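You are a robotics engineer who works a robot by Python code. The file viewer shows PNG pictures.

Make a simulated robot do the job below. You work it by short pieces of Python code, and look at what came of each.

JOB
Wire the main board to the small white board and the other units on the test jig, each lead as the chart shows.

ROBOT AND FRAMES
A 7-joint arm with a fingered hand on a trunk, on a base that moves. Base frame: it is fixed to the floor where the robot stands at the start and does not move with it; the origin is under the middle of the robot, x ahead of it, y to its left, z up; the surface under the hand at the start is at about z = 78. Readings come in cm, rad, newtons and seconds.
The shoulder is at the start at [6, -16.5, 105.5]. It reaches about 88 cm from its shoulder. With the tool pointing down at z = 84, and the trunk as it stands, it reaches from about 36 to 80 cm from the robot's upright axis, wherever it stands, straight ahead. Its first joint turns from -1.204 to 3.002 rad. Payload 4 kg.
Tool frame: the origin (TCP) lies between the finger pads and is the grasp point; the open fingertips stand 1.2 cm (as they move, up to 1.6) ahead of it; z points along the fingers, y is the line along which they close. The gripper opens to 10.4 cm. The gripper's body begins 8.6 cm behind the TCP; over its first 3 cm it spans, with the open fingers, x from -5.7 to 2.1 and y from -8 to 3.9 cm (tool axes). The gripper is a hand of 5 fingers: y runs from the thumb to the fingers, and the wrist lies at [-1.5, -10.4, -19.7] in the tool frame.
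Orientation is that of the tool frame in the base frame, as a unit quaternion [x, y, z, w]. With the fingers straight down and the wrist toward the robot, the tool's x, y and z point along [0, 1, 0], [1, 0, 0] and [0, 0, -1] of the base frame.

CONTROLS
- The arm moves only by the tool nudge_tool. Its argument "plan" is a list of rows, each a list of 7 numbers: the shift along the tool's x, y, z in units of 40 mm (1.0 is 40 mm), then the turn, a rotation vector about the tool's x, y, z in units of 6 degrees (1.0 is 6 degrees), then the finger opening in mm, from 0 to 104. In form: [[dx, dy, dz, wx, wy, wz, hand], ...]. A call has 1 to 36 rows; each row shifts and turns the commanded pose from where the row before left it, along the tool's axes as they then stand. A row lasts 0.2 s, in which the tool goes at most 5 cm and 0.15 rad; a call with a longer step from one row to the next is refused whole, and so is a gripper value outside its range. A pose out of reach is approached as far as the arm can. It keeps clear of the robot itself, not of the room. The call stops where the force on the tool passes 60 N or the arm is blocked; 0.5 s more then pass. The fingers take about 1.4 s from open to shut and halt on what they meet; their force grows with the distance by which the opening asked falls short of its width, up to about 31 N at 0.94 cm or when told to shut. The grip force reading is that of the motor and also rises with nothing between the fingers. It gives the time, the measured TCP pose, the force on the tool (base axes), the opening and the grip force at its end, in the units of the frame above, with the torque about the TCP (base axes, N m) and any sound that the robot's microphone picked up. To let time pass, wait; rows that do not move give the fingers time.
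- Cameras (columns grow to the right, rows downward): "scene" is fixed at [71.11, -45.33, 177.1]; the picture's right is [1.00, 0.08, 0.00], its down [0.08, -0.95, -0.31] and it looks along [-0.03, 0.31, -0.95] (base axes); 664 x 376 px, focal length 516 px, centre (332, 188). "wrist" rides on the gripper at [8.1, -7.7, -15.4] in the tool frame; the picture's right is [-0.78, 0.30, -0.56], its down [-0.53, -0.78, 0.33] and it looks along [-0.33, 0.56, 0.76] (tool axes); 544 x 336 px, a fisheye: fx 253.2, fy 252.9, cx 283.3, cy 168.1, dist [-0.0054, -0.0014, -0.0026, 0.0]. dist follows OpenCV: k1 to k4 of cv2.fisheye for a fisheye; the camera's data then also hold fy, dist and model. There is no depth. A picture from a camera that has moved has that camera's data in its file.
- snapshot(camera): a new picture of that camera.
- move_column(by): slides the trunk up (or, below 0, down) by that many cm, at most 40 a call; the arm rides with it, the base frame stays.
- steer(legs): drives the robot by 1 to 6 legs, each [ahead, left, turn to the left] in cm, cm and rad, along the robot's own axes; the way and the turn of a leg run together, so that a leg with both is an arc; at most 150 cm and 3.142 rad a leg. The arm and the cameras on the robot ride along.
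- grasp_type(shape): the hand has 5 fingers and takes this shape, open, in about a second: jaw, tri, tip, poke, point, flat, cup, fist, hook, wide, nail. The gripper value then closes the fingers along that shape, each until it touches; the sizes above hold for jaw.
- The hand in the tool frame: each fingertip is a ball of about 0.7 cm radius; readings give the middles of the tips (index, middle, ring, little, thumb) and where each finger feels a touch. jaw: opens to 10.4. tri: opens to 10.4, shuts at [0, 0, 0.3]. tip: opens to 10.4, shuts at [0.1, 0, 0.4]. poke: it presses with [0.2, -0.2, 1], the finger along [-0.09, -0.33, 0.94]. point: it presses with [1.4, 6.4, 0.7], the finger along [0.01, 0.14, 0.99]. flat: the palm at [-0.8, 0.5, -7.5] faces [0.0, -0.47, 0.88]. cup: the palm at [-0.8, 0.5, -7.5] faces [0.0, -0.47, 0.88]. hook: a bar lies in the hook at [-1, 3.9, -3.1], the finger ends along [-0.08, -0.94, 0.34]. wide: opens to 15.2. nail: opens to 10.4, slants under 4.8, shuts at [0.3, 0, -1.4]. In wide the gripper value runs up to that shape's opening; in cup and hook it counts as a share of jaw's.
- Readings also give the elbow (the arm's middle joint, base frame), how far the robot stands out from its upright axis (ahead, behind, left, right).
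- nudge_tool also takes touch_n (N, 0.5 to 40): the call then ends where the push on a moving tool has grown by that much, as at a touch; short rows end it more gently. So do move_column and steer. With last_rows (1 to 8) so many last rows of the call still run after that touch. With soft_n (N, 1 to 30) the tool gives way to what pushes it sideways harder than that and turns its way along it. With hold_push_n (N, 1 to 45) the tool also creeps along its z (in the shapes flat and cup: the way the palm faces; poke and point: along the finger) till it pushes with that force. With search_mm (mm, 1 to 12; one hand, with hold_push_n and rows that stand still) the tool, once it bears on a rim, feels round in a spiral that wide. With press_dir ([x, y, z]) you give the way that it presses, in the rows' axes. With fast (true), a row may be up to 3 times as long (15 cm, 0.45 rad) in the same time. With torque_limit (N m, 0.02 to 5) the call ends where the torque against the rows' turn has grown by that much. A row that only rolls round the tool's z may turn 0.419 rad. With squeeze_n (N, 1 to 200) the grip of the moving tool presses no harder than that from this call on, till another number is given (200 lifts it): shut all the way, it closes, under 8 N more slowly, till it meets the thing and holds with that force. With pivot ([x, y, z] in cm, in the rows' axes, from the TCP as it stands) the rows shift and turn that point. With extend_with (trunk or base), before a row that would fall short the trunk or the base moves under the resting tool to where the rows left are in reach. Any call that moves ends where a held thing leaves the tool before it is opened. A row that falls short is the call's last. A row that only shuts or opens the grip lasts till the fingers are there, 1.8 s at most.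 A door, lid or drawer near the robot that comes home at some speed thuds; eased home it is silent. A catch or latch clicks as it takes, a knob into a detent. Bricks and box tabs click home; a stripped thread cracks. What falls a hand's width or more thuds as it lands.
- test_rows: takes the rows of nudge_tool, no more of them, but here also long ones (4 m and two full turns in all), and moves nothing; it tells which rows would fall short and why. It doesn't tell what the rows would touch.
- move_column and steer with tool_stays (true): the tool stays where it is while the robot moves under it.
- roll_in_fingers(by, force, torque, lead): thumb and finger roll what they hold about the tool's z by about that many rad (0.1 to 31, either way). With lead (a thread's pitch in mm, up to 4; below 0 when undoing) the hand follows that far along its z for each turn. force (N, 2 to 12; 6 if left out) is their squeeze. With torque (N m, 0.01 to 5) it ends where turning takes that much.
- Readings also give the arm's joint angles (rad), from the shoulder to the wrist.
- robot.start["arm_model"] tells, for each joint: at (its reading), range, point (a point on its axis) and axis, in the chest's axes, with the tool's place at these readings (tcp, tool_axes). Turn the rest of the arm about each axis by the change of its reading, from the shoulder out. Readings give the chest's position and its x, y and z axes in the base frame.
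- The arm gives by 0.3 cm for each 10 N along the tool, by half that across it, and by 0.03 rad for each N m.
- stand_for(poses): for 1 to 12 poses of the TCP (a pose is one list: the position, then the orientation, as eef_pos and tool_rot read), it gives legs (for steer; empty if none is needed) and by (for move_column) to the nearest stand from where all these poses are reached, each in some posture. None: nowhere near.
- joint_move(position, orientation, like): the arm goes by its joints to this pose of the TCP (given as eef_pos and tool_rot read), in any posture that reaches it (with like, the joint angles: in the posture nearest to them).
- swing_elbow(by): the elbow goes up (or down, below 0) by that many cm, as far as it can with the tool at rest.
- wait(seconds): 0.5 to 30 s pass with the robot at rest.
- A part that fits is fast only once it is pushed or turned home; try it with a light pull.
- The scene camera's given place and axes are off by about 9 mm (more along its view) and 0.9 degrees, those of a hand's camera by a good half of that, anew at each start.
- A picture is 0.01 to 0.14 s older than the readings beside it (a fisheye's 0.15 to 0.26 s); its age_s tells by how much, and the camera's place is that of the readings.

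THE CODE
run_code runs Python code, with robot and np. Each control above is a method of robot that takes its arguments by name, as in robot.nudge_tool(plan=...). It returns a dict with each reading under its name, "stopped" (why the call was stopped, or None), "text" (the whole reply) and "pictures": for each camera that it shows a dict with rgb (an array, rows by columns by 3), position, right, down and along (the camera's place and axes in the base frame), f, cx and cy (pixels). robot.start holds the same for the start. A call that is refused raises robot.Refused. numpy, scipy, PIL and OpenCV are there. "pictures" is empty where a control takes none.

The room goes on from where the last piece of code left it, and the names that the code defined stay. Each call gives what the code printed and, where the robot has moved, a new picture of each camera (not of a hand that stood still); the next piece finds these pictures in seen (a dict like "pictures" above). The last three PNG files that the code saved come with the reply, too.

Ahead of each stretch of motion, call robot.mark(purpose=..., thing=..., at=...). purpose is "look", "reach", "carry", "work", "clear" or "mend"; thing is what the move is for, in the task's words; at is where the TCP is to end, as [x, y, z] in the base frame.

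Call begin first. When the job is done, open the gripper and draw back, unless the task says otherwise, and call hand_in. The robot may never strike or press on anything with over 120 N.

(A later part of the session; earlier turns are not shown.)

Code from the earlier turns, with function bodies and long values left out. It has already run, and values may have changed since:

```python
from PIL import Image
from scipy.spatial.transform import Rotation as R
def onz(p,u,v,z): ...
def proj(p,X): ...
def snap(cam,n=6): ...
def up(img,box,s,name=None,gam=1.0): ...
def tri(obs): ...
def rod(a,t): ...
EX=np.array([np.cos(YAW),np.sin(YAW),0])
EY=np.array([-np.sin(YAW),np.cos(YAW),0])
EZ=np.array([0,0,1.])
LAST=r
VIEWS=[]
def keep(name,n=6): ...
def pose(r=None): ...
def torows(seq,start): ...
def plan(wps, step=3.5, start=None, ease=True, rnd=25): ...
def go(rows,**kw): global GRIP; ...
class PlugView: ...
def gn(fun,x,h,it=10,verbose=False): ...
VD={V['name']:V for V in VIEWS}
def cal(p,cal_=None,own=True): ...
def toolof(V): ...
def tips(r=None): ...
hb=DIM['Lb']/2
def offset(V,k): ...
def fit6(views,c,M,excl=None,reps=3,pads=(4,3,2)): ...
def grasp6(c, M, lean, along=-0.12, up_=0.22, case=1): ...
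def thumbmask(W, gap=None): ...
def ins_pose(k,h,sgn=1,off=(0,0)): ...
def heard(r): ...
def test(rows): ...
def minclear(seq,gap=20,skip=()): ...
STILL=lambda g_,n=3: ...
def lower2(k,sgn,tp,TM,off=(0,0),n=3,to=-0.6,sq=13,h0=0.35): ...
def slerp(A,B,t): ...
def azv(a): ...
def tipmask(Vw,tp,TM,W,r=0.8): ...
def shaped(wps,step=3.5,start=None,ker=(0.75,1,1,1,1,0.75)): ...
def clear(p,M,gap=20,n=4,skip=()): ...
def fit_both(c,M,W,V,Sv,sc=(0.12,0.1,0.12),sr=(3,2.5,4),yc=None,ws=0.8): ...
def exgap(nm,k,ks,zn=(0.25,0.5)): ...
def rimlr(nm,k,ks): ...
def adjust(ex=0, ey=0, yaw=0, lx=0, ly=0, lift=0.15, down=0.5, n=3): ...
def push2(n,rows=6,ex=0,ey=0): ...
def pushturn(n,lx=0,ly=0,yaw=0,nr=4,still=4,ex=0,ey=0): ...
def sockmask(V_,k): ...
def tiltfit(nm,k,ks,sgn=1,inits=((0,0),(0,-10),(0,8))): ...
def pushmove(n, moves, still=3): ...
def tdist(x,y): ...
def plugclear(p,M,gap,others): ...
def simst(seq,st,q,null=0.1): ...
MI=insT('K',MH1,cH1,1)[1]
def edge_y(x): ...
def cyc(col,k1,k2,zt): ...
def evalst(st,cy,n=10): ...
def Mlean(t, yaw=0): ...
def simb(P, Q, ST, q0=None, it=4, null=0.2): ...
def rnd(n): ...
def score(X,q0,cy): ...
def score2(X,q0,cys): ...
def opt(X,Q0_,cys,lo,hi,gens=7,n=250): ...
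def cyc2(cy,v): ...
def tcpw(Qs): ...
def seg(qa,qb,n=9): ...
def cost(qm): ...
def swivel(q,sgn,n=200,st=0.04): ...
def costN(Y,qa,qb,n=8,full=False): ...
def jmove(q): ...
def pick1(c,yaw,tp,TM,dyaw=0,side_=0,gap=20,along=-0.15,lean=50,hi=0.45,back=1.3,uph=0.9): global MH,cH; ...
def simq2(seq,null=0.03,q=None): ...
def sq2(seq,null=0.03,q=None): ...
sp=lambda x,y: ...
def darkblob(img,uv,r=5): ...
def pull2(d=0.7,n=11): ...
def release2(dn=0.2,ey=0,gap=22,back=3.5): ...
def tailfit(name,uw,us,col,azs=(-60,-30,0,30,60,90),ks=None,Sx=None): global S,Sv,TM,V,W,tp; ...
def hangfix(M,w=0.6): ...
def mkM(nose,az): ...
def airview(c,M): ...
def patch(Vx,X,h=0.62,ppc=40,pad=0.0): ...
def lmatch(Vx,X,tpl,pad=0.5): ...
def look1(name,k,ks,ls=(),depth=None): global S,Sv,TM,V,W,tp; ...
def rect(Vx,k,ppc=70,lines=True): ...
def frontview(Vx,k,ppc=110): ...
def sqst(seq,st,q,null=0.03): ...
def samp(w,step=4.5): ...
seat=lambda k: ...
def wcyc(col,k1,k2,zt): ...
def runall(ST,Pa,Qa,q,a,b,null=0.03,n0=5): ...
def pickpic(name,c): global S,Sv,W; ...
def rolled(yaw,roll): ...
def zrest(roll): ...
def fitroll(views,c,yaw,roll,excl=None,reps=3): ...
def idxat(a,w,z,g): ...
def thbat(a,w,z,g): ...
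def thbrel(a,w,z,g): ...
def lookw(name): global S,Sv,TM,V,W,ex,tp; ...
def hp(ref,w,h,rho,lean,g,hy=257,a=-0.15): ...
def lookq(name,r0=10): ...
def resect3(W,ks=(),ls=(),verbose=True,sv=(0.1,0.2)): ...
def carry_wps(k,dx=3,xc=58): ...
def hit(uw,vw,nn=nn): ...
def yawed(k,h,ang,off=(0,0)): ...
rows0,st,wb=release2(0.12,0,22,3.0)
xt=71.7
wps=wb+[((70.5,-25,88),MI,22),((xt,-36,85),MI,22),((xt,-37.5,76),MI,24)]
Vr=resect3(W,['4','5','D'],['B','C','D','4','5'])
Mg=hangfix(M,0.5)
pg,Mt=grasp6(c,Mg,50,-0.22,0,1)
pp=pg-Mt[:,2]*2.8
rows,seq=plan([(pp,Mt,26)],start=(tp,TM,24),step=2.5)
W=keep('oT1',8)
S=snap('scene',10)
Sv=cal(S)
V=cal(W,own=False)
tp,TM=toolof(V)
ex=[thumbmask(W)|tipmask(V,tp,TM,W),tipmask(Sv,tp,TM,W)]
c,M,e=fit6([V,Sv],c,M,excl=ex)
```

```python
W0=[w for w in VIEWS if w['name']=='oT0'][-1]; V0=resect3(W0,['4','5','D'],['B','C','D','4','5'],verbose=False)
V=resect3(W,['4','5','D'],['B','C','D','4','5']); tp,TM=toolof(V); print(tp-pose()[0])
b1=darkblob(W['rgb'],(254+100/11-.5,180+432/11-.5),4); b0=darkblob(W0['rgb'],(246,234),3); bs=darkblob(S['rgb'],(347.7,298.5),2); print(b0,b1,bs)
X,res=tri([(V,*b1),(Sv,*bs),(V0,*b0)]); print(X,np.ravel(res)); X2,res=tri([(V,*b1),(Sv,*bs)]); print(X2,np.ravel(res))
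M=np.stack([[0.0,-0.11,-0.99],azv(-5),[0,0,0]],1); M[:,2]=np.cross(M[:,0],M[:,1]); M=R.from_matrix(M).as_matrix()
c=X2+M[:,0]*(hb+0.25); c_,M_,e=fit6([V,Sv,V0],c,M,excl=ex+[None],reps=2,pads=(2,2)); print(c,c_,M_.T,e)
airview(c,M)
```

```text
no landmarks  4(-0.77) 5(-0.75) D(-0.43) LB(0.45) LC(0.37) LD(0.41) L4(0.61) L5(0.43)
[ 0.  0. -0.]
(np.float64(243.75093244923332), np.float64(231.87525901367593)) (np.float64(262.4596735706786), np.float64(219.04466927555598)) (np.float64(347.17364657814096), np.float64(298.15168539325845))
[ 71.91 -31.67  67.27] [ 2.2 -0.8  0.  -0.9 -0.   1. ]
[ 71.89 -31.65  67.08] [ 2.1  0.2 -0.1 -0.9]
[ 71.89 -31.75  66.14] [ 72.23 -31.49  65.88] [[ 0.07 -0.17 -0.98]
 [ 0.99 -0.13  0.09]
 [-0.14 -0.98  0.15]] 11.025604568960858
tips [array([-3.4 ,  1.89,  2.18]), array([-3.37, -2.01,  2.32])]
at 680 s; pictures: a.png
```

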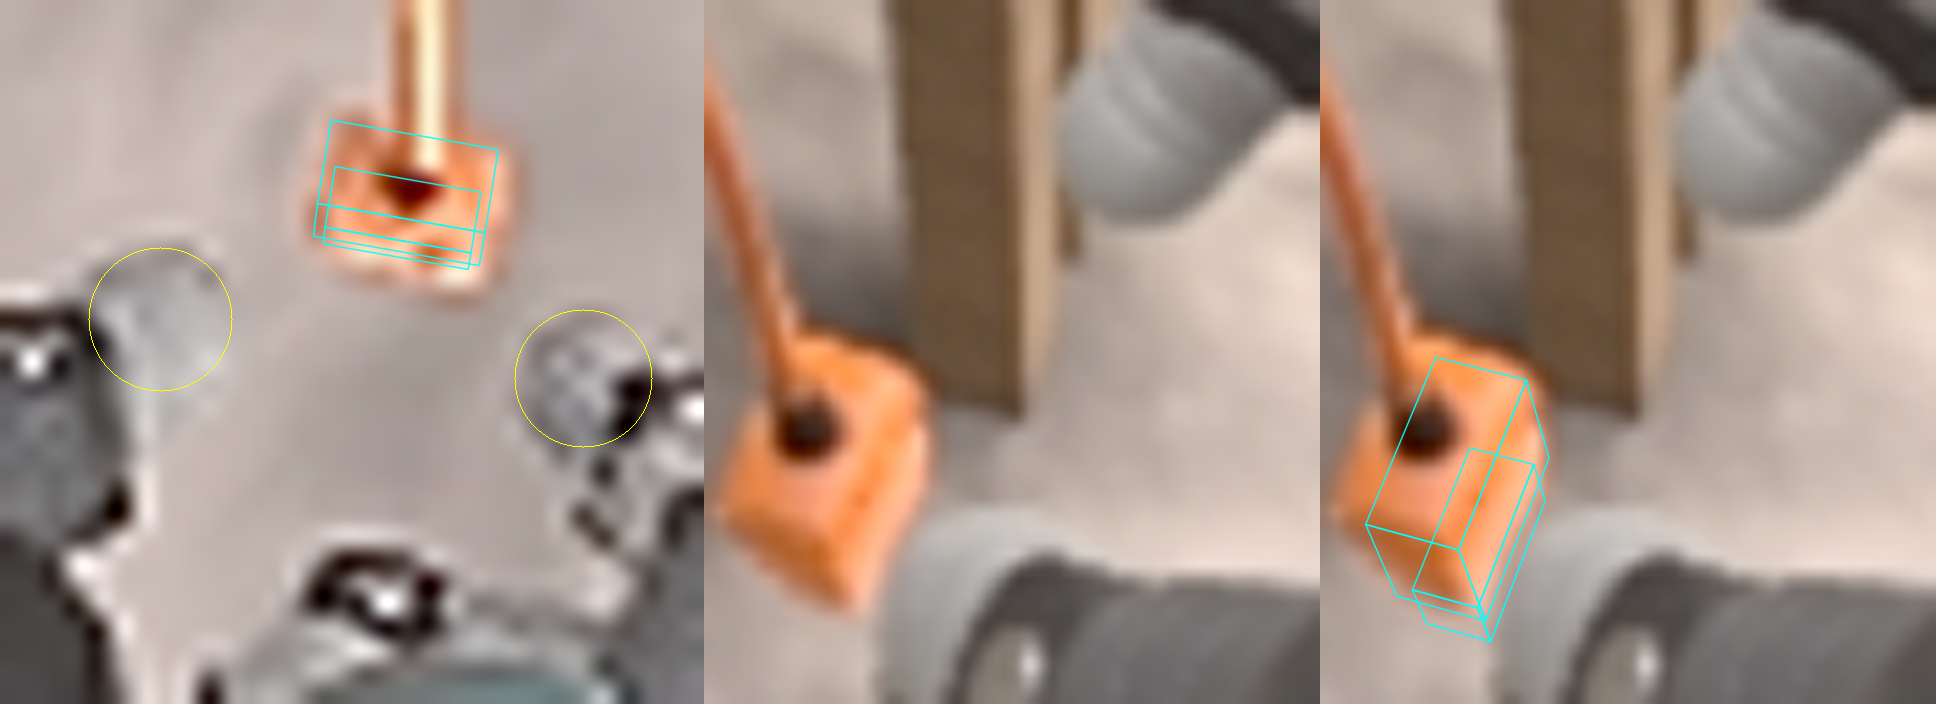

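```python
c=np.array([71.93,-31.64,66.25]); Mg=M
pg,Mt=grasp6(c,Mg,50,-0.22,0,1)
rows,seq=plan([(pg,Mt,25)],start=(tp,TM,26),step=1.5); r=go(rows,touch_n=3)
def airlook(name,c,M):
    global W,S,Sv,V,tp,TM
    W=keep(name,8); S=snap('scene',10); Sv=cal(S); V=cal(W,own=False); tp,TM=toolof(V)
    B=c-M[:,0]*(hb+0.25); b1=darkblob(W['rgb'],proj(V,B),5); bs=darkblob(S['rgb'],proj(Sv,B),2); X,res=tri([(V,*b1),(Sv,*bs)]); c2=X+M[:,0]*(hb+0.25); print('boot',X,np.ravel(res),'c',c2); airview(c2,M); return c2
c=airlook('oT2',c,M)
```

```text
t 682.2 p [72.03, -31.95, 66.73] F [0.0, -0.1, -0.2] grip 0.1 q [2.61, 1.85, 1.3, 1.43, -0.4, -1.14, -1.38]  
boot [ 71.96 -31.76  67.19] [ 0.5  0.2  0.  -0.2] c [ 71.96 -31.87  66.25]
tips [array([-0.16,  2.  , -0.14]), array([-0.28, -1.9 , -0.05])]
at 682 s; pictures: scene, wrist, a.png
```

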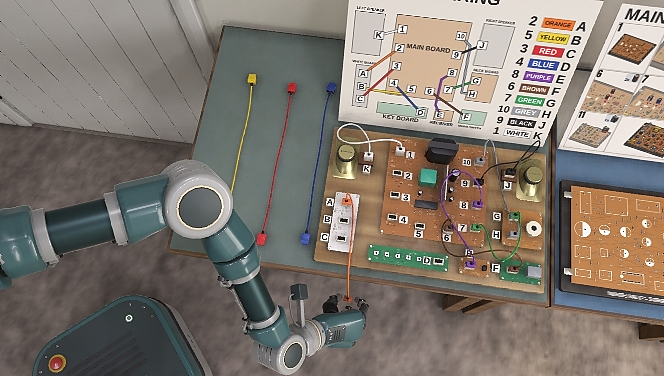

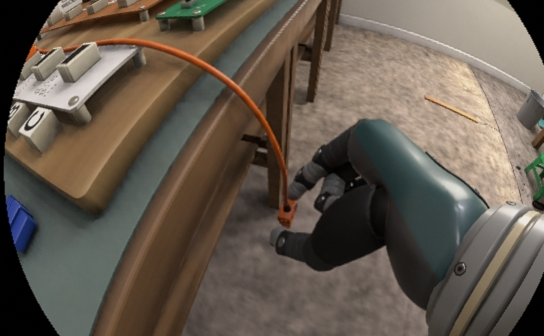

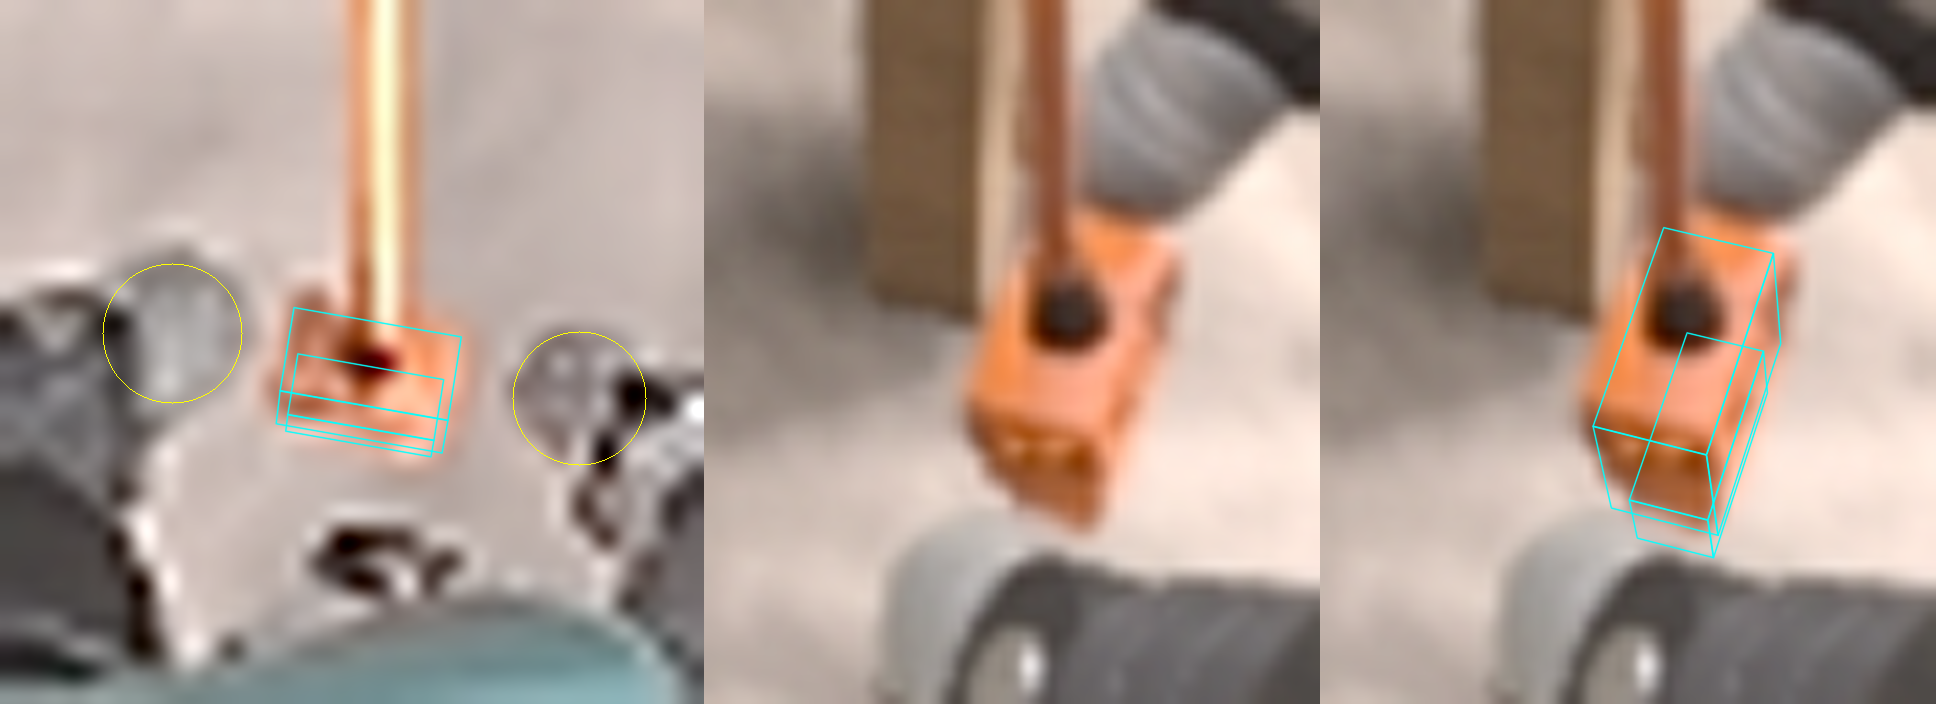

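```python
ex=[thumbmask(W)|tipmask(V,tp,TM,W),tipmask(Sv,tp,TM,W)]
def fit3(views,c,M,excl):
    c=np.array(c,float)
    for pad in(3,2):
        pvs=[PlugView(Vx,c,M,0.7 if Vx.get('model') else 0.5,pad=pad,excl=excl[i]) for i,Vx in enumerate(views)]
        x,e=gn(lambda x:np.concatenate([pv.res(c+x,M) for pv in pvs]),[0]*3,[.05]*3,8); c=c+x
    return c,e
c3,e=fit3([V,Sv],c+[0.04,0,0.25],M,ex); print(c3,e)
c_,M_,e=fit6([V,Sv],c3,M,excl=ex,reps=2,pads=(2,2)); print(c_,M_.T,e)
airview(c3,M)
```

```text
[ 71.85 -31.85  66.78] 10.17024035100304
[ 71.86 -31.86  66.86] [[ 0.04 -0.11 -0.99]
 [ 0.99 -0.12  0.06]
 [-0.13 -0.99  0.1 ]] 8.65608379342234
tips [array([ 0.37,  2.11, -0.19]), array([ 0.25, -1.79, -0.1 ])]
at 682 s; pictures: a.png
```

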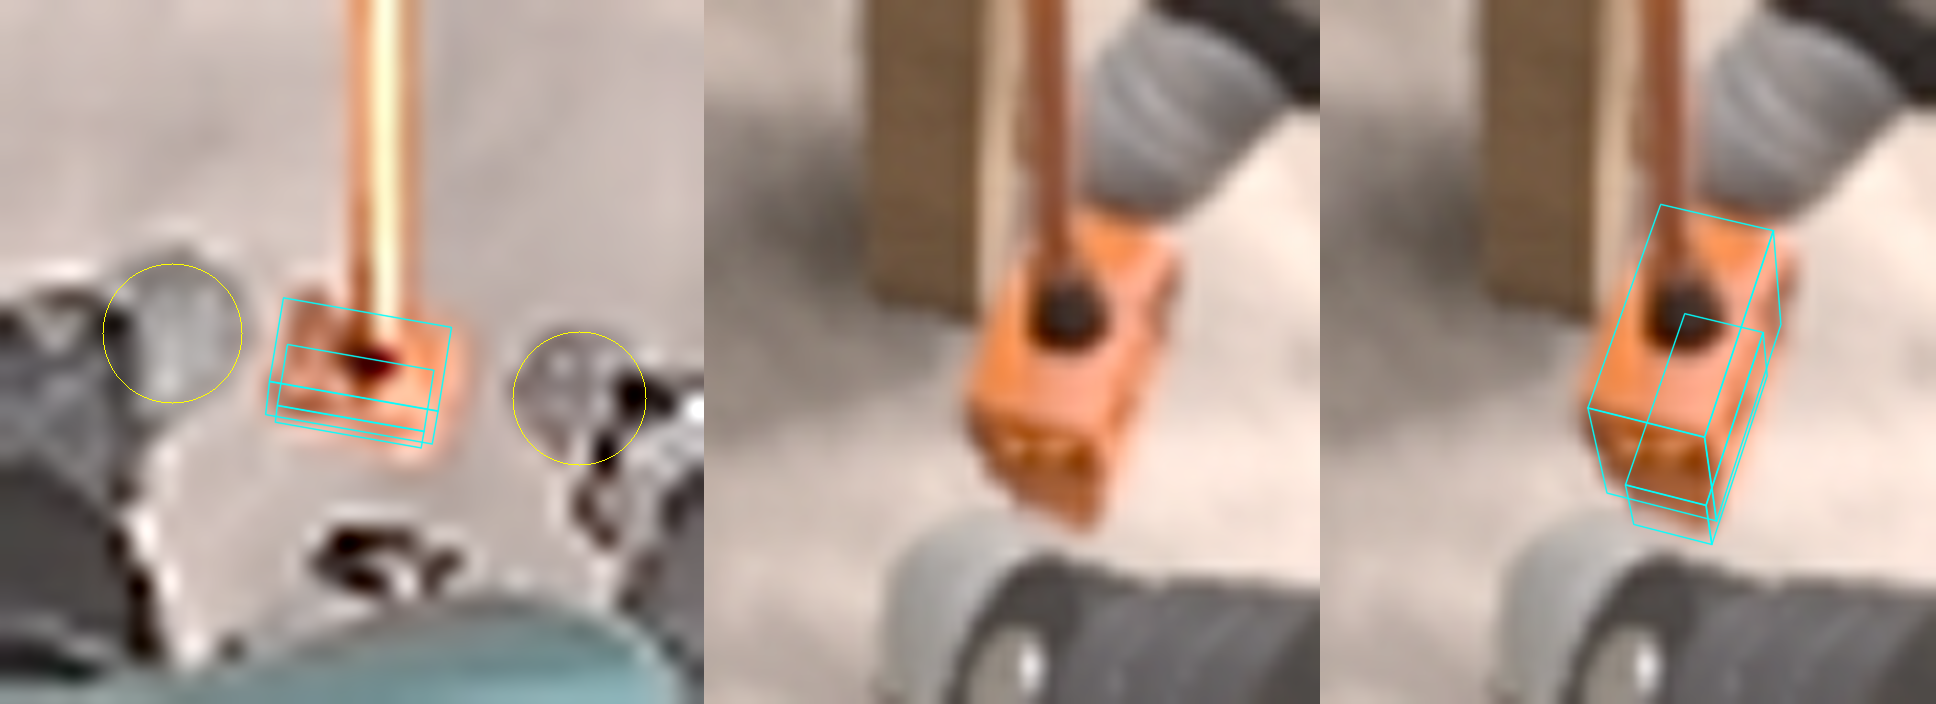

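```python
c=np.array([71.93,-31.88,66.58]); pg,Mt=grasp6(c,M,50,-0.22,0,1)
r=go(torows([(pg,Mt,22)],(tp,TM))+[[0]*7]+STILL(0,1),squeeze_n=12.5); tips(); print(LAST['finger_gap'])
cH=Mt.T@(c-pg); MH=Mt.T@M
W=keep('oT3',8); S=snap('scene',10); Sv=cal(S); V=cal(W,own=False); ft=np.array(LAST['fingertips'])
c1,M1=fit_both(cH,MH,W,V,Sv,sc=(0.2,0.1,0.2),sr=(3,5,3),yc=(ft[0,1]+ft[4,1])/2+0.015); print(cH,c1,M1, M1.T@((ft[0]+ft[4])/2-c1))
```

```text
t 683.5 p [72.09, -32.03, 67.24] F [-0.2, 0.6, 0.4] grip 12.6 q [2.61, 1.84, 1.29, 1.45, -0.39, -1.14, -1.39]  
tips [0.11, 1.07, 0.4] [-0.02, -1.37, 0.24] touch [[0.11, 0.7, 0.33], None, None, None, [0.0, -0.87, 0.14]]
1.34
both dx [ 0.01 -0.08 -0.07  3.02 -0.1  -0.38 -0.01 -0.   -0.01] e [np.float64(8.0), np.float64(15.2)]
[-0.11 -0.03  0.57] [-0.1  -0.11  0.49] [[-0.64 -0.04 -0.76]
 [-0.01  1.   -0.05]
 [ 0.76 -0.03 -0.64]] [-0.22 -0.04  0.  ]
at 683 s; pictures: scene, wrist, a.png
```

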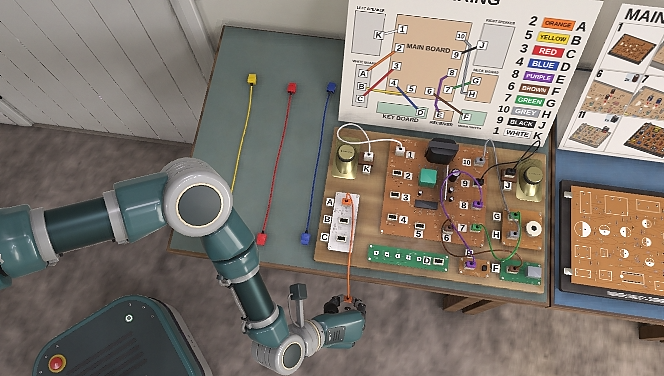

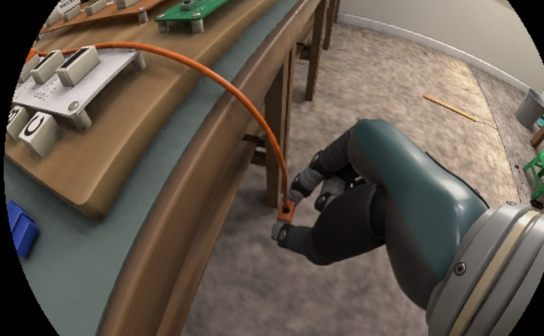

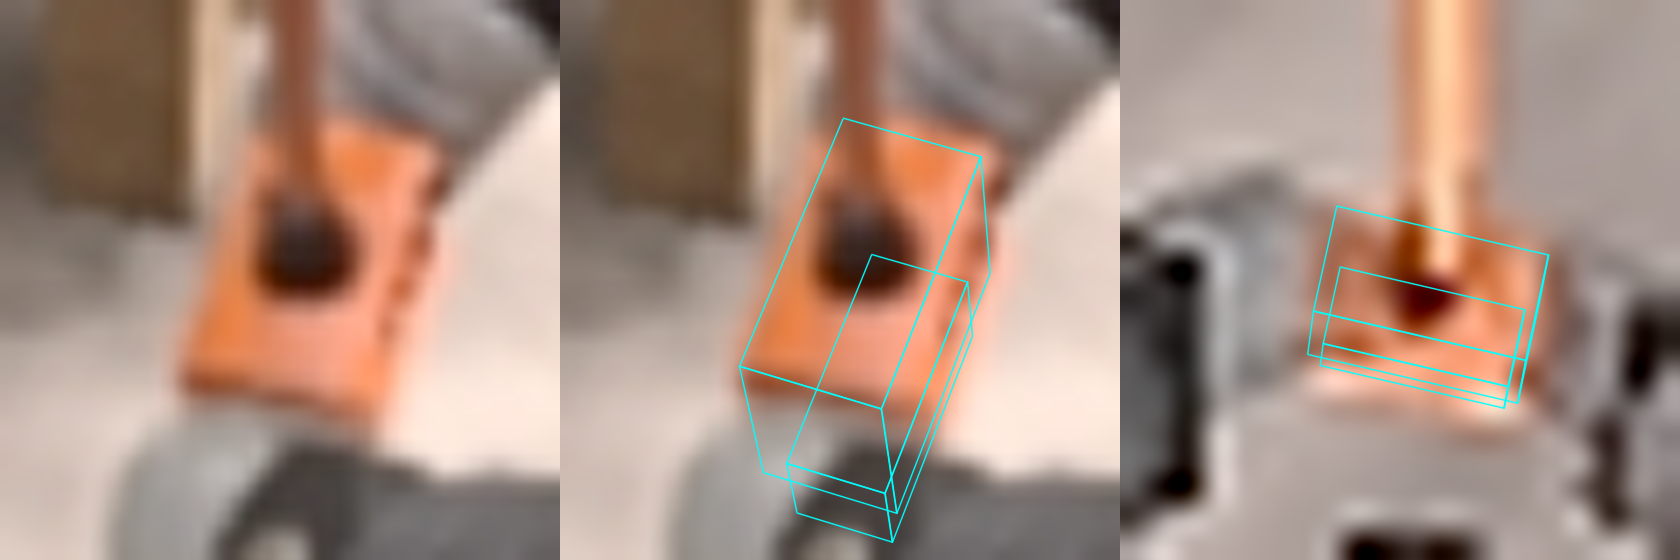

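```python
cH,MH=c1,M1; p0,M0=pose(); ph,Mh=ins_pose('2',0.9,1)
wps=[(p0+[0.3,-1.8,7],M0,0),((73.5,-33.5,85),Mh,0),((77.5,-23,89),Mh,0),(ph+[0,-2.5,2.8],Mh,0),(ph,Mh,0)]
rows,seq=shaped(wps,step=3.2); print(len(rows),minclear(seq,10),clear(*ins_pose('2',-0.9,1),10,4,('S2',))); _=sq2(seq)
if test(rows):
    robot.mark(purpose='carry',thing='orange lead to socket 2',at=[float(v) for v in ph])
    r=go(rows); tips()
    KS1=['3','4','5','B','C']; LS1=['1','2','3','4','5','K','A','B','C','7','D','F']
    W=keep('o2a',10); VD['o2a']=W; S=snap('scene',10); Sv=cal(S); V=resect3(W,KS1,LS1)
    ft=np.array(LAST['fingertips']); c1,M1=fit_both(cH,MH,W,V,Sv,sr=(3,4,3),yc=(ft[0,1]+ft[4,1])/2+0.015); print(c1,M1)
```

```text
20 (1.51, 'S2', 'nail', 19) [(1.28, 'cap3', 'rngK'), (1.34, 'green', 'midK'), (1.35, 'main', 'litK'), (1.36, 'ic', 'litK')]
n 20 min 0.37 at 0 [ 2.59  1.82  1.31  1.47 -0.4  -1.14 -1.39] end 0.64 [ 2.33  1.39  1.55  1.3  -0.7  -0.8  -0.96] err 0.00 min|q6| 0.80 elbow z 105
t 688.4 p [79.53, -8.77, 83.71] F [0.4, 0.1, 0.1] grip 12.6 q [2.5, 1.39, 1.42, 1.31, -0.71, -0.79, -0.99]  
tips [0.11, 1.07, 0.4] [-0.02, -1.37, 0.24] touch [[0.11, 0.66, 0.33], None, None, None, [-0.02, -0.88, 0.32]]
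Traceback (most recent call last):
  File "code394", line 8, in <module>
    W=keep('o2a',10); VD['o2a']=W; S=snap('scene',10); Sv=cal(S); V=resect3(W,KS1,LS1)
                                                                    ~~~~~~~^^^^^^^^^^^
  File "code365", line 8, in resect3
    m,e=darkc(W['rgb'],V_,k)
        ~~~~~^^^^^^^^^^^^^^^
ValueError: operands could not be broadcast together with shapes (41,37) (34,37)
at 688 s; pictures: scene, wrist
```

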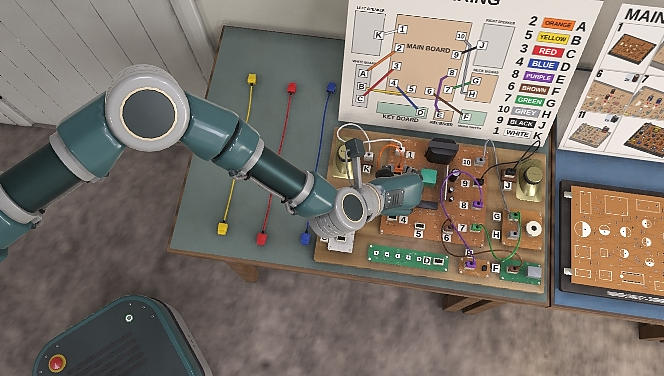

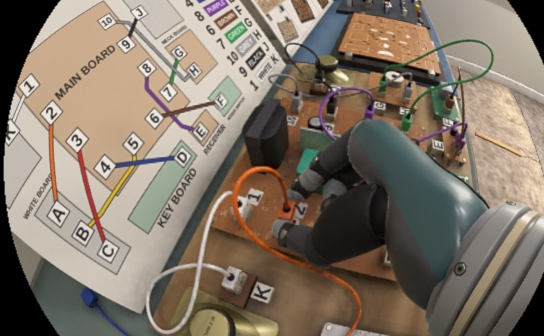

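```python
KS1=[]; LS1=['1','2','K','7','D','F','G','H']
V=resect3(W,KS1,LS1)
ft=np.array(LAST['fingertips']); c1,M1=fit_both(cH,MH,W,V,Sv,sr=(3,4,3),yc=(ft[0,1]+ft[4,1])/2+0.015); print(c1,M1)
cH0,MH0=cH,MH; cH,MH=c1,M1; tp,TM=offset(V,'2')
```

```text
resect3  L1(0.99) L2(0.82) LK(0.80) L7(0.15) LD(0.39) LF(0.71) LG(0.82) LH(0.33) res [0.1 0.1 0. ]
both dx [ 0.04  0.   -0.19 -2.14 -0.51 -0.4  -0.02 -0.06 -0.  ] e [np.float64(11.6), np.float64(17.8)]
[-0.05 -0.11  0.31] [[-0.65 -0.02 -0.76]
 [-0.01  1.   -0.02]
 [ 0.76  0.   -0.65]]
nose tip - socket (ex,ey,z): -0.05 0.05 1.02  nose lean x -0.3 y -0.4 yaw 1.8  tool-reading [0.12 0.15 0.08]
at 688 s; pictures: a.png
```

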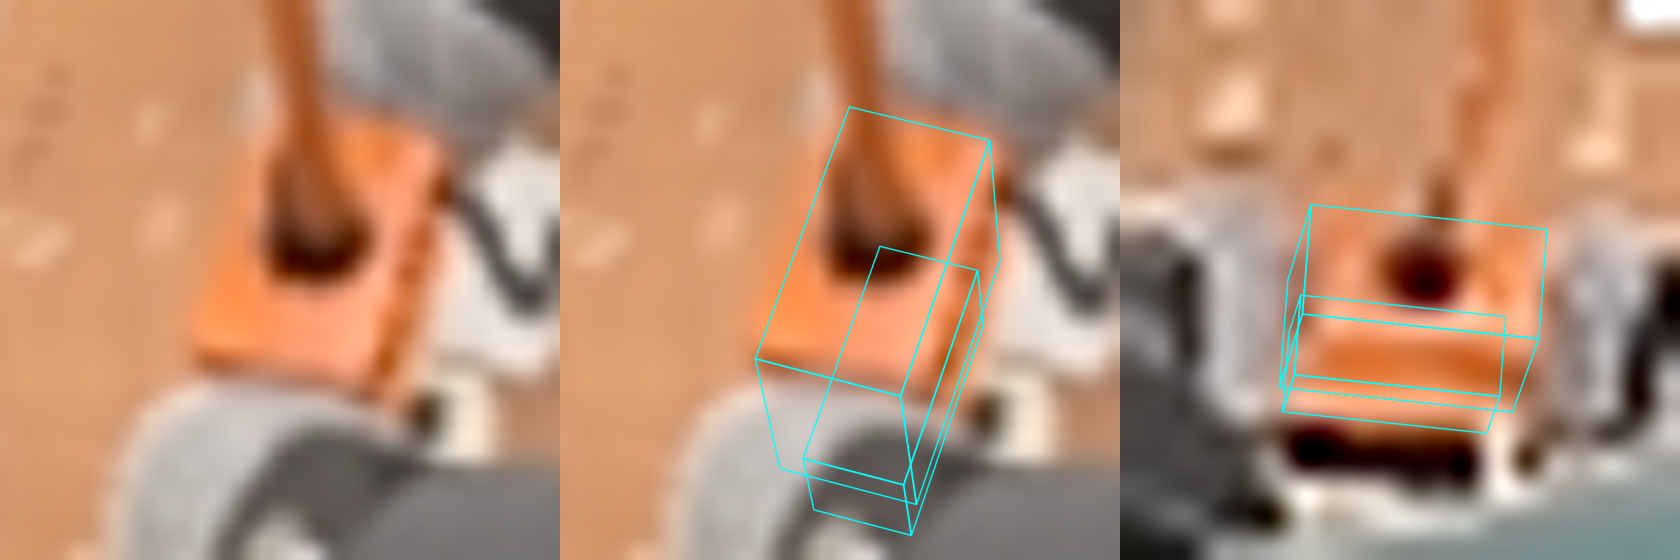

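```python
cH=np.array([-0.09,-0.11,0.40]); tp,TM=offset(V,'2')
robot.mark(purpose='work',thing='orange plug into socket 2',at=[float(v) for v in ins_pose('2',-0.9,1)[0]])
zr=lower2('2',1,tp,TM)
look1('o2b','2',KS1,LS1)
```

```text
nose tip - socket (ex,ey,z): -0.05 0.08 0.93  nose lean x -0.3 y -0.4 yaw 1.8  tool-reading [0.12 0.15 0.08]
t 691.8 p [79.55, -8.87, 82.56] F [0.0, 0.5, 1.5] grip 12.6 q [2.51, 1.41, 1.45, 1.3, -0.66, -0.76, -1.04]  STOP stopped in row 14: the force on the tool changed by as much 
depth -0.22 []
nose tip - socket (ex,ey,z): -0.06 -0.05 -0.28  nose lean x -0.1 y 0.1 yaw 0.4  tool-reading [0.07 0.1  0.03]
tips [0.11, 1.07, 0.4] [-0.02, -1.37, 0.24] touch [[0.1, 0.67, 0.35], None, None, None, [0.02, -0.92, 0.35]]
at 692 s; pictures: scene, wrist, a.png
```

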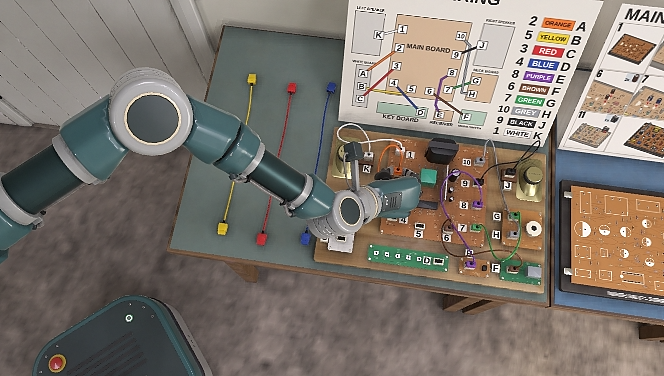

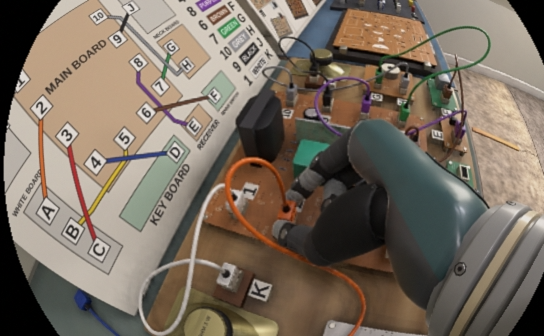

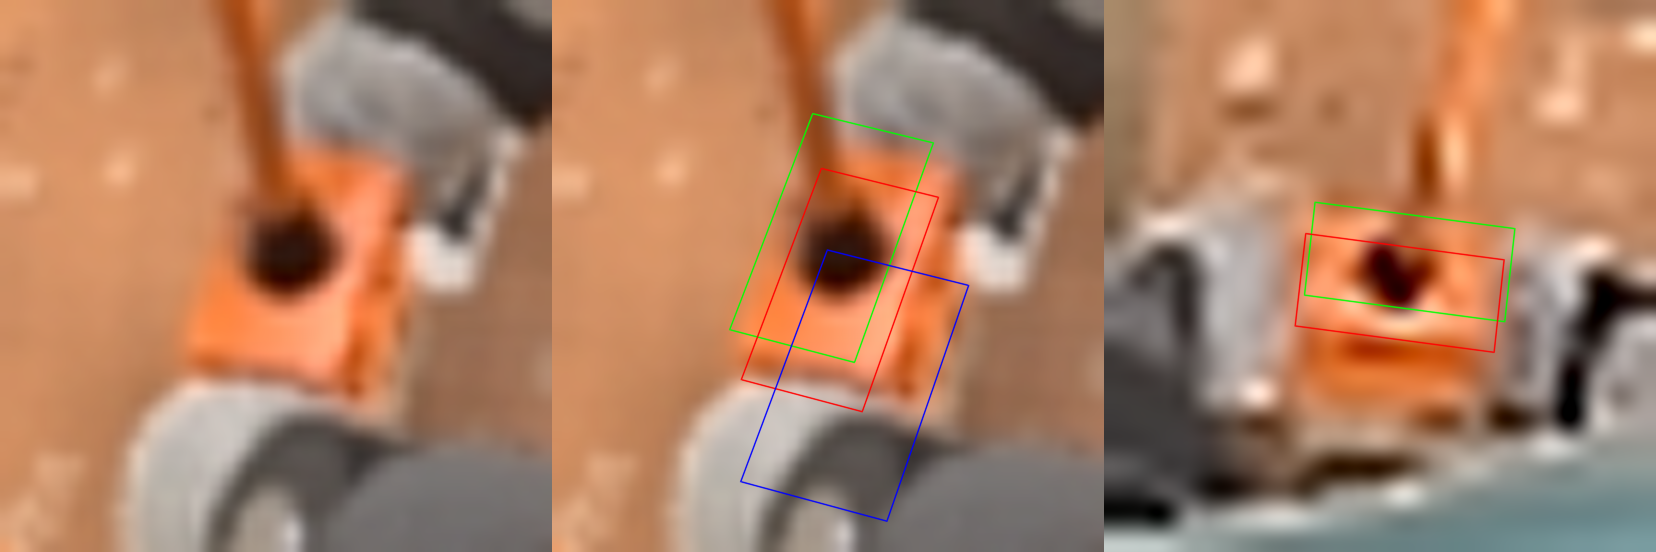

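```python
r=pushmove(12,[(0.02,0,0),(0.04,0,0),(0.04,-0.02,0),(0.04,-0.04,0)],6); print(heard(r))
look1('o2c','2',KS1,LS1,depth=0.9)
```

```text
t 693.9 p [79.69, -8.62, 82.34] F [-0.6, 1.8, 11.8] grip 12.9 q [2.51, 1.43, 1.46, 1.28, -0.65, -0.75, -1.05]  
push 12: depth -0.44 moved ex 0.13 ey 0.26 dz -0.22
[]
nose tip - socket (ex,ey,z): 0.01 0.08 -0.54  nose lean x 0.2 y 0.1 yaw 0.5  tool-reading [-0.01 -0.02 -0.02]
tips [0.06, 1.06, 0.38] [0.04, -1.53, 0.32] touch [[0.08, 0.55, 0.43], None, None, None, [0.13, -0.99, 0.28]]
at 694 s; pictures: scene, wrist, a.png
```

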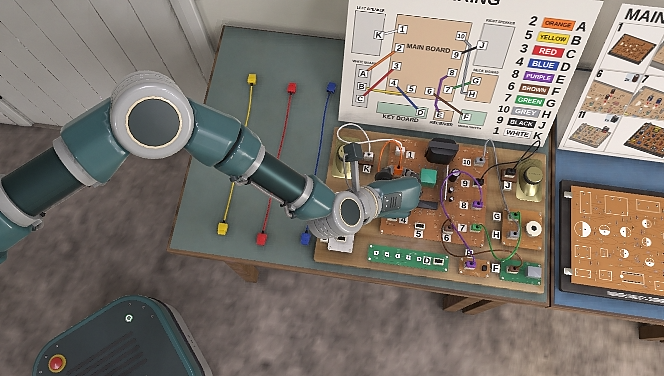

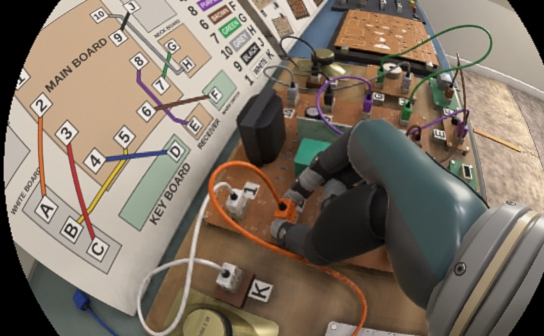

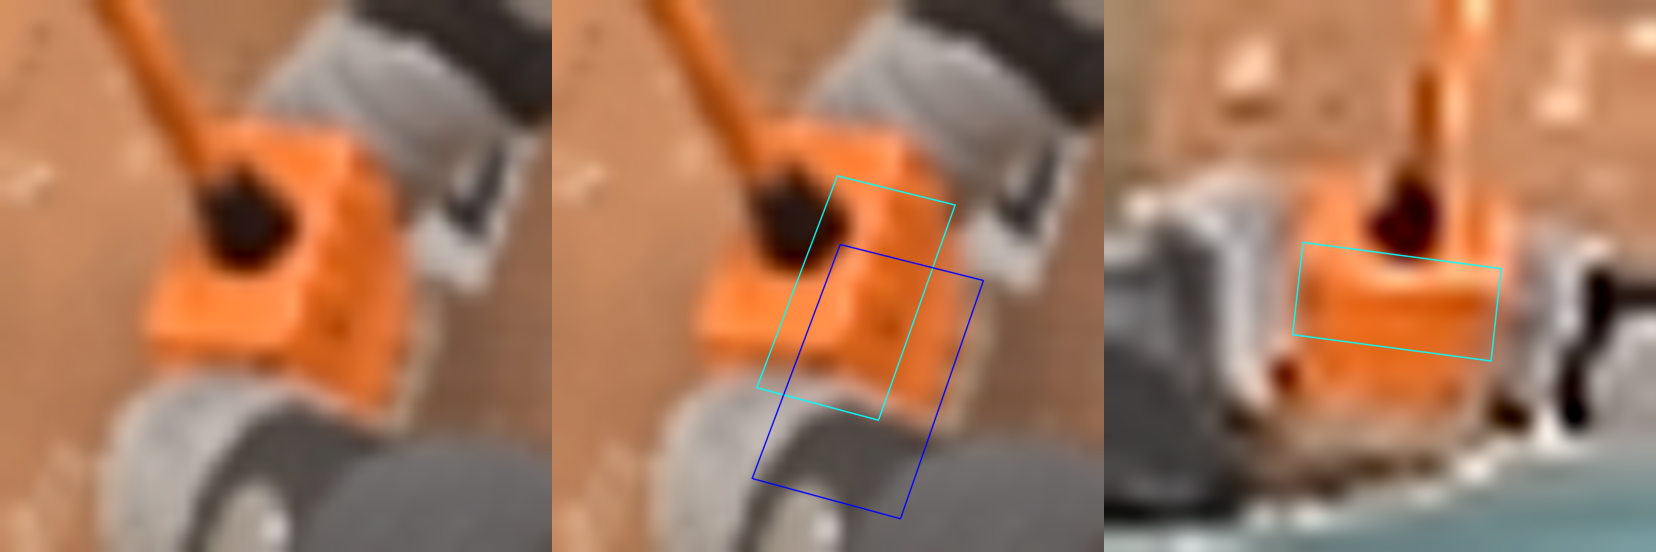

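```python
ft=np.array(LAST['fingertips']); best=[]
for d in(-10,-16):
    Mi=MH@rod(np.array([0,1.,0]),np.radians(d)); c1,M1=fit_both(cH+[0.08,-0.1,0],Mi,W,V,Sv,sc=(0.15,0.1,0.15),sr=(4,6,3),yc=(ft[0,1]+ft[4,1])/2+0.015); print(c1,M1)
    a_,b_=cH,MH; cH,MH=c1,M1; offset(V,'2'); cH,MH=a_,b_; print(M1.T@((ft[0]+ft[4])/2-c1))
```

```text
both dx [ 0.21  0.04 -0.24 -5.46 -4.55 -0.65  0.01  0.01  0.  ] e [np.float64(8.6), np.float64(13.4)]
[ 0.2  -0.17  0.16] [[-0.82  0.03 -0.57]
 [-0.02  1.    0.08]
 [ 0.57  0.08 -0.82]]
nose tip - socket (ex,ey,z): -0.07 -0.22 -0.13  nose lean x -0.1 y -14.3 yaw 5.7  tool-reading [-0.01 -0.02 -0.02]
[ 0.23 -0.05 -0.08]
both dx [ 0.2   0.05 -0.23 -5.83  1.25 -0.48  0.01  0.    0.  ] e [np.float64(8.5), np.float64(13.7)]
[ 0.19 -0.16  0.17] [[-0.82  0.03 -0.57]
 [-0.03  1.    0.09]
 [ 0.57  0.09 -0.82]]
nose tip - socket (ex,ey,z): -0.06 -0.22 -0.14  nose lean x -0.2 y -14.5 yaw 6.0  tool-reading [-0.01 -0.02 -0.02]
[ 0.22 -0.06 -0.08]
at 694 s; pictures: a.png
```

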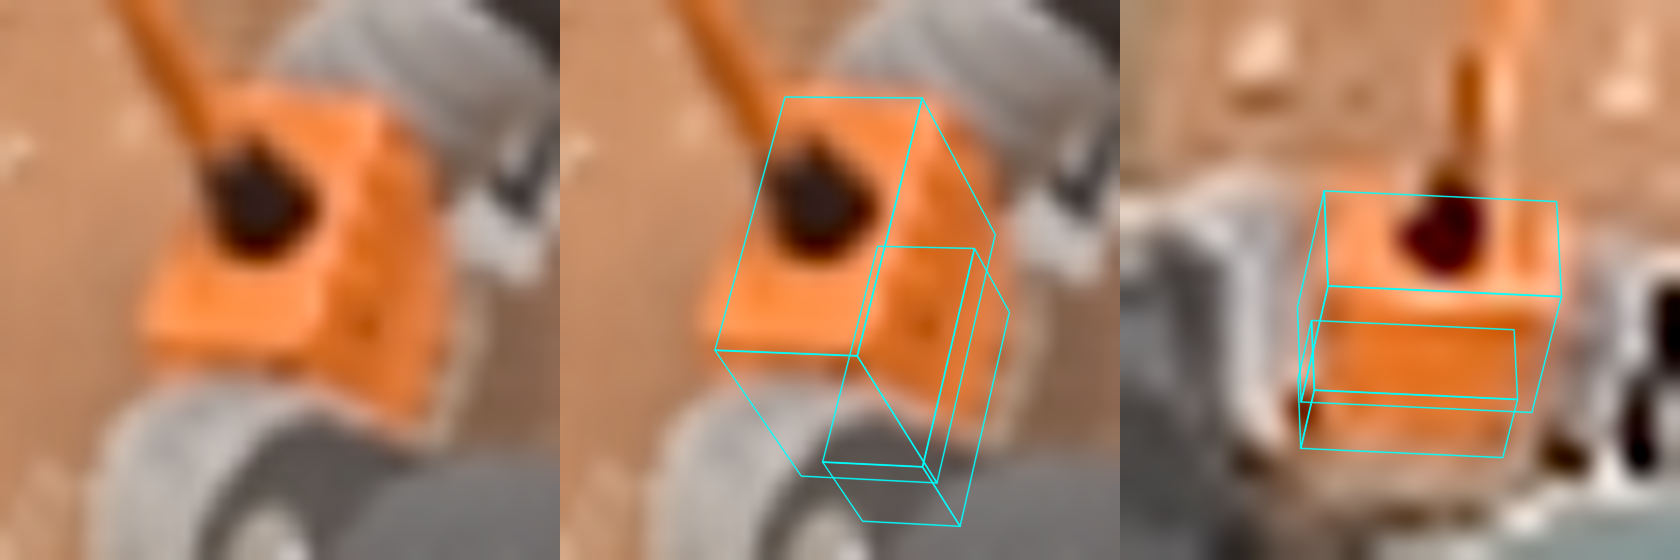

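```python
cH=np.array([0.19,-0.16,0.19]); MH=slerp(M1,M1@rod(np.array([1.,0,0]),np.radians(3)),0.5); tp,TM=offset(V,'2')
p_,M_=ins_pose('2',-0.9,1); c_=p_+M_@cH
for d in(0,-6,-14):
    Q_=rod(EX,np.radians(d)); print(d,clear(c_+Q_@(p_-c_),Q_@M_,10,3,('S2',)))
robot.mark(purpose='mend',thing='orange plug into socket 2',at=[79.6,-8.6,82.2])
p0,M0=pose(); r=go(torows([(p0+EZ*0.25,M0,0),(p0+EZ*0.5,M0,0),(p0+EZ*0.6,M0,0)],(p0,M0))+STILL(0,1))
W=keep('o2d',8); S=snap('scene',8); Sv=cal(S); V=resect3(W,KS1,LS1); ft=np.array(LAST['fingertips']); tips()
c1,M1=fit_both(cH,MH,W,V,Sv,sc=(0.12,0.1,0.12),sr=(4,5,3),yc=(ft[0,1]+ft[4,1])/2+0.015); print(c1,M1,M1.T@((ft[0]+ft[4])/2-c1)); cH,MH=c1,M1; tp,TM=offset(V,'2')
```

```text
nose tip - socket (ex,ey,z): -0.06 -0.20 -0.16  nose lean x -0.2 y -14.5 yaw 4.5  tool-reading [-0.01 -0.02 -0.02]
0 [(-0.74, 'main', 'litK'), (-0.17, 'S3', 'rng'), (-0.1, 'S4', 'lit')]
-6 [(-0.06, 'main', 'litK'), (0.35, 'S3', 'rng'), (0.55, 'S4', 'lit')]
-14 [(0.86, 'main', 'litK'), (1.03, 'S3', 'rng'), (1.27, 'ic', 'rngK')]
t 694.9 p [79.67, -8.77, 82.44] F [0.4, 1.5, 5.3] grip 13.9 q [2.5, 1.42, 1.45, 1.29, -0.66, -0.76, -1.04]  
resect3  L1(0.98) L2(0.37) LK(0.80) L7(0.23) LD(0.40) LF(0.53) LG(0.71) LH(0.24) res [0. 0.]
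tips [0.06, 1.06, 0.38] [0.04, -1.53, 0.32] touch [[0.11, 0.61, 0.41], None, None, None, [0.09, -0.98, 0.26]]
both dx [-0.03 -0.05 -0.03 -0.15  7.53  0.09 -0.02  0.03 -0.01] e [np.float64(8.6), np.float64(12.8)]
[ 0.16 -0.21  0.16] [[-0.74  0.02 -0.67]
 [-0.03  1.    0.06]
 [ 0.67  0.07 -0.74]] [ 0.21 -0.01 -0.06]
nose tip - socket (ex,ey,z): -0.13 -0.16 -0.08  nose lean x -1.0 y -7.2 yaw 4.6  tool-reading [ 0.01  0.03 -0.  ]
at 695 s; pictures: scene, wrist, a.png
```

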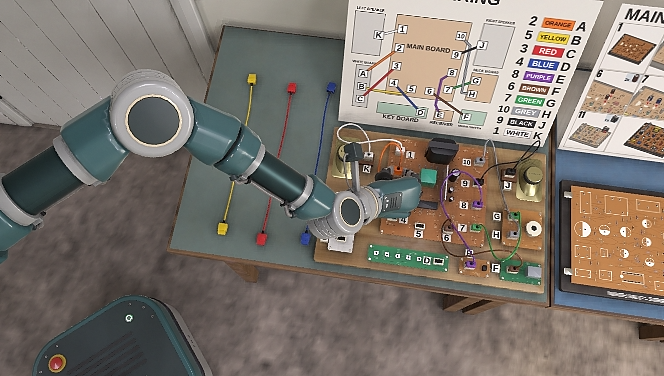

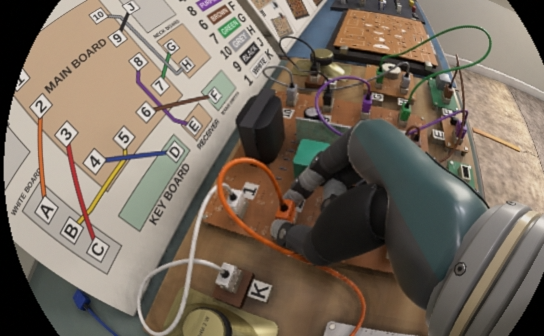

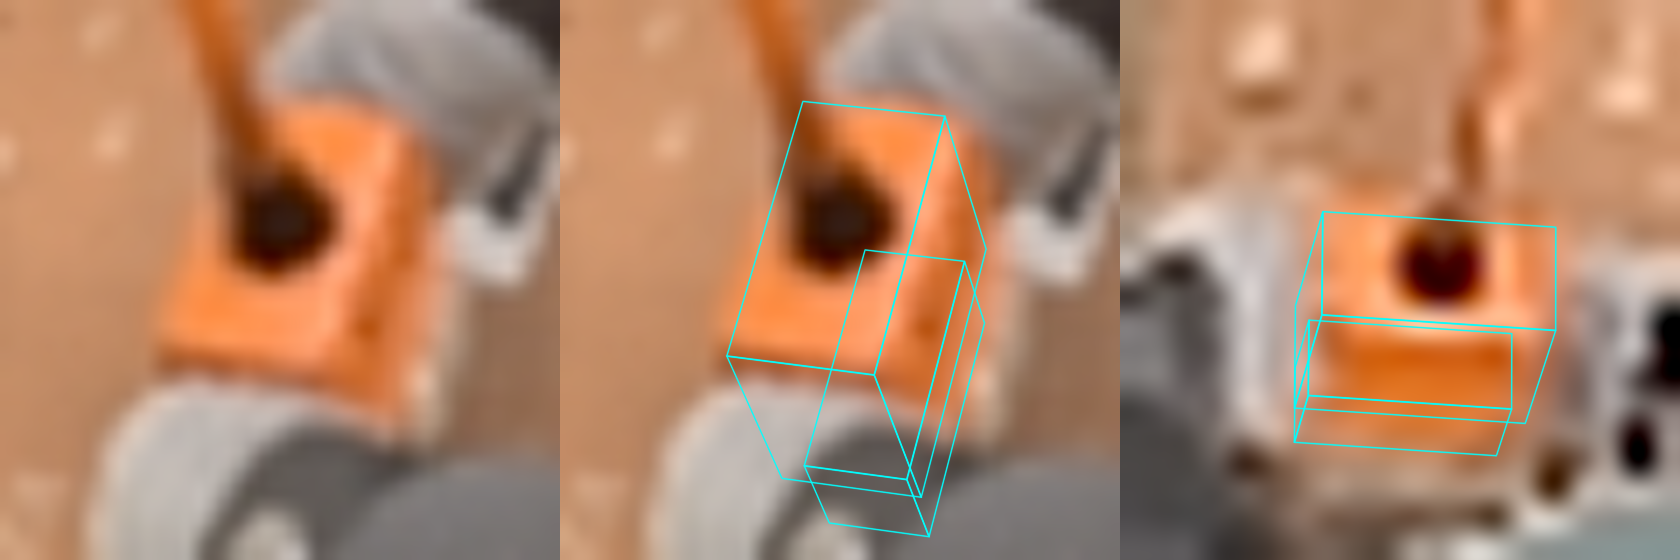

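```python
p0,M0=pose(); Q_=rod(EZ,np.radians(-2))
r=go(torows([(p0+EZ*0.3,M0,0),(p0+EZ*0.5+EY*0.05+EX*0.03,M0,0),(p0+EZ*0.55+EY*0.12+EX*0.08,Q_@M0,0)],(p0,M0))+STILL(0,1))
W=keep('o2e',8); S=snap('scene',8); Sv=cal(S); V=resect3(W,KS1,LS1); ft=np.array(LAST['fingertips']); tips()
c1,M1=fit_both(cH,MH,W,V,Sv,sc=(0.12,0.1,0.12),sr=(4,6,3),yc=(ft[0,1]+ft[4,1])/2+0.015); print(c1,M1,M1.T@((ft[0]+ft[4])/2-c1)); cH,MH=c1,M1; tp,TM=offset(V,'2')
```

```text
t 695.8 p [79.63, -8.75, 82.77] F [-0.2, -0.2, -0.3] grip 12.8 q [2.51, 1.4, 1.46, 1.32, -0.64, -0.72, -1.04]  
resect3  L1(0.98) L2(0.33) LK(0.79) L7(0.18) LD(0.24) LF(0.46) LG(0.80) LH(0.23) res [0.4 0.3]
tips [0.06, 1.06, 0.38] [0.0, -1.49, 0.32] touch [[0.13, 0.63, 0.43], None, None, None, [-0.01, -1.05, 0.2]]
both dx [-0.15 -0.01 -0.   -1.73  1.05  2.16  0.06  0.06  0.02] e [np.float64(10.9), np.float64(18.2)]
[ 0.01 -0.23  0.16] [[-0.73  0.07 -0.68]
 [ 0.    1.    0.09]
 [ 0.69  0.07 -0.72]] [ 0.12  0.03 -0.15]
nose tip - socket (ex,ey,z): -0.09 -0.43 0.07  nose lean x 1.1 y -7.0 yaw 5.7  tool-reading [ 0.04 -0.15 -0.09]
at 696 s; pictures: scene, wrist, a.png
```

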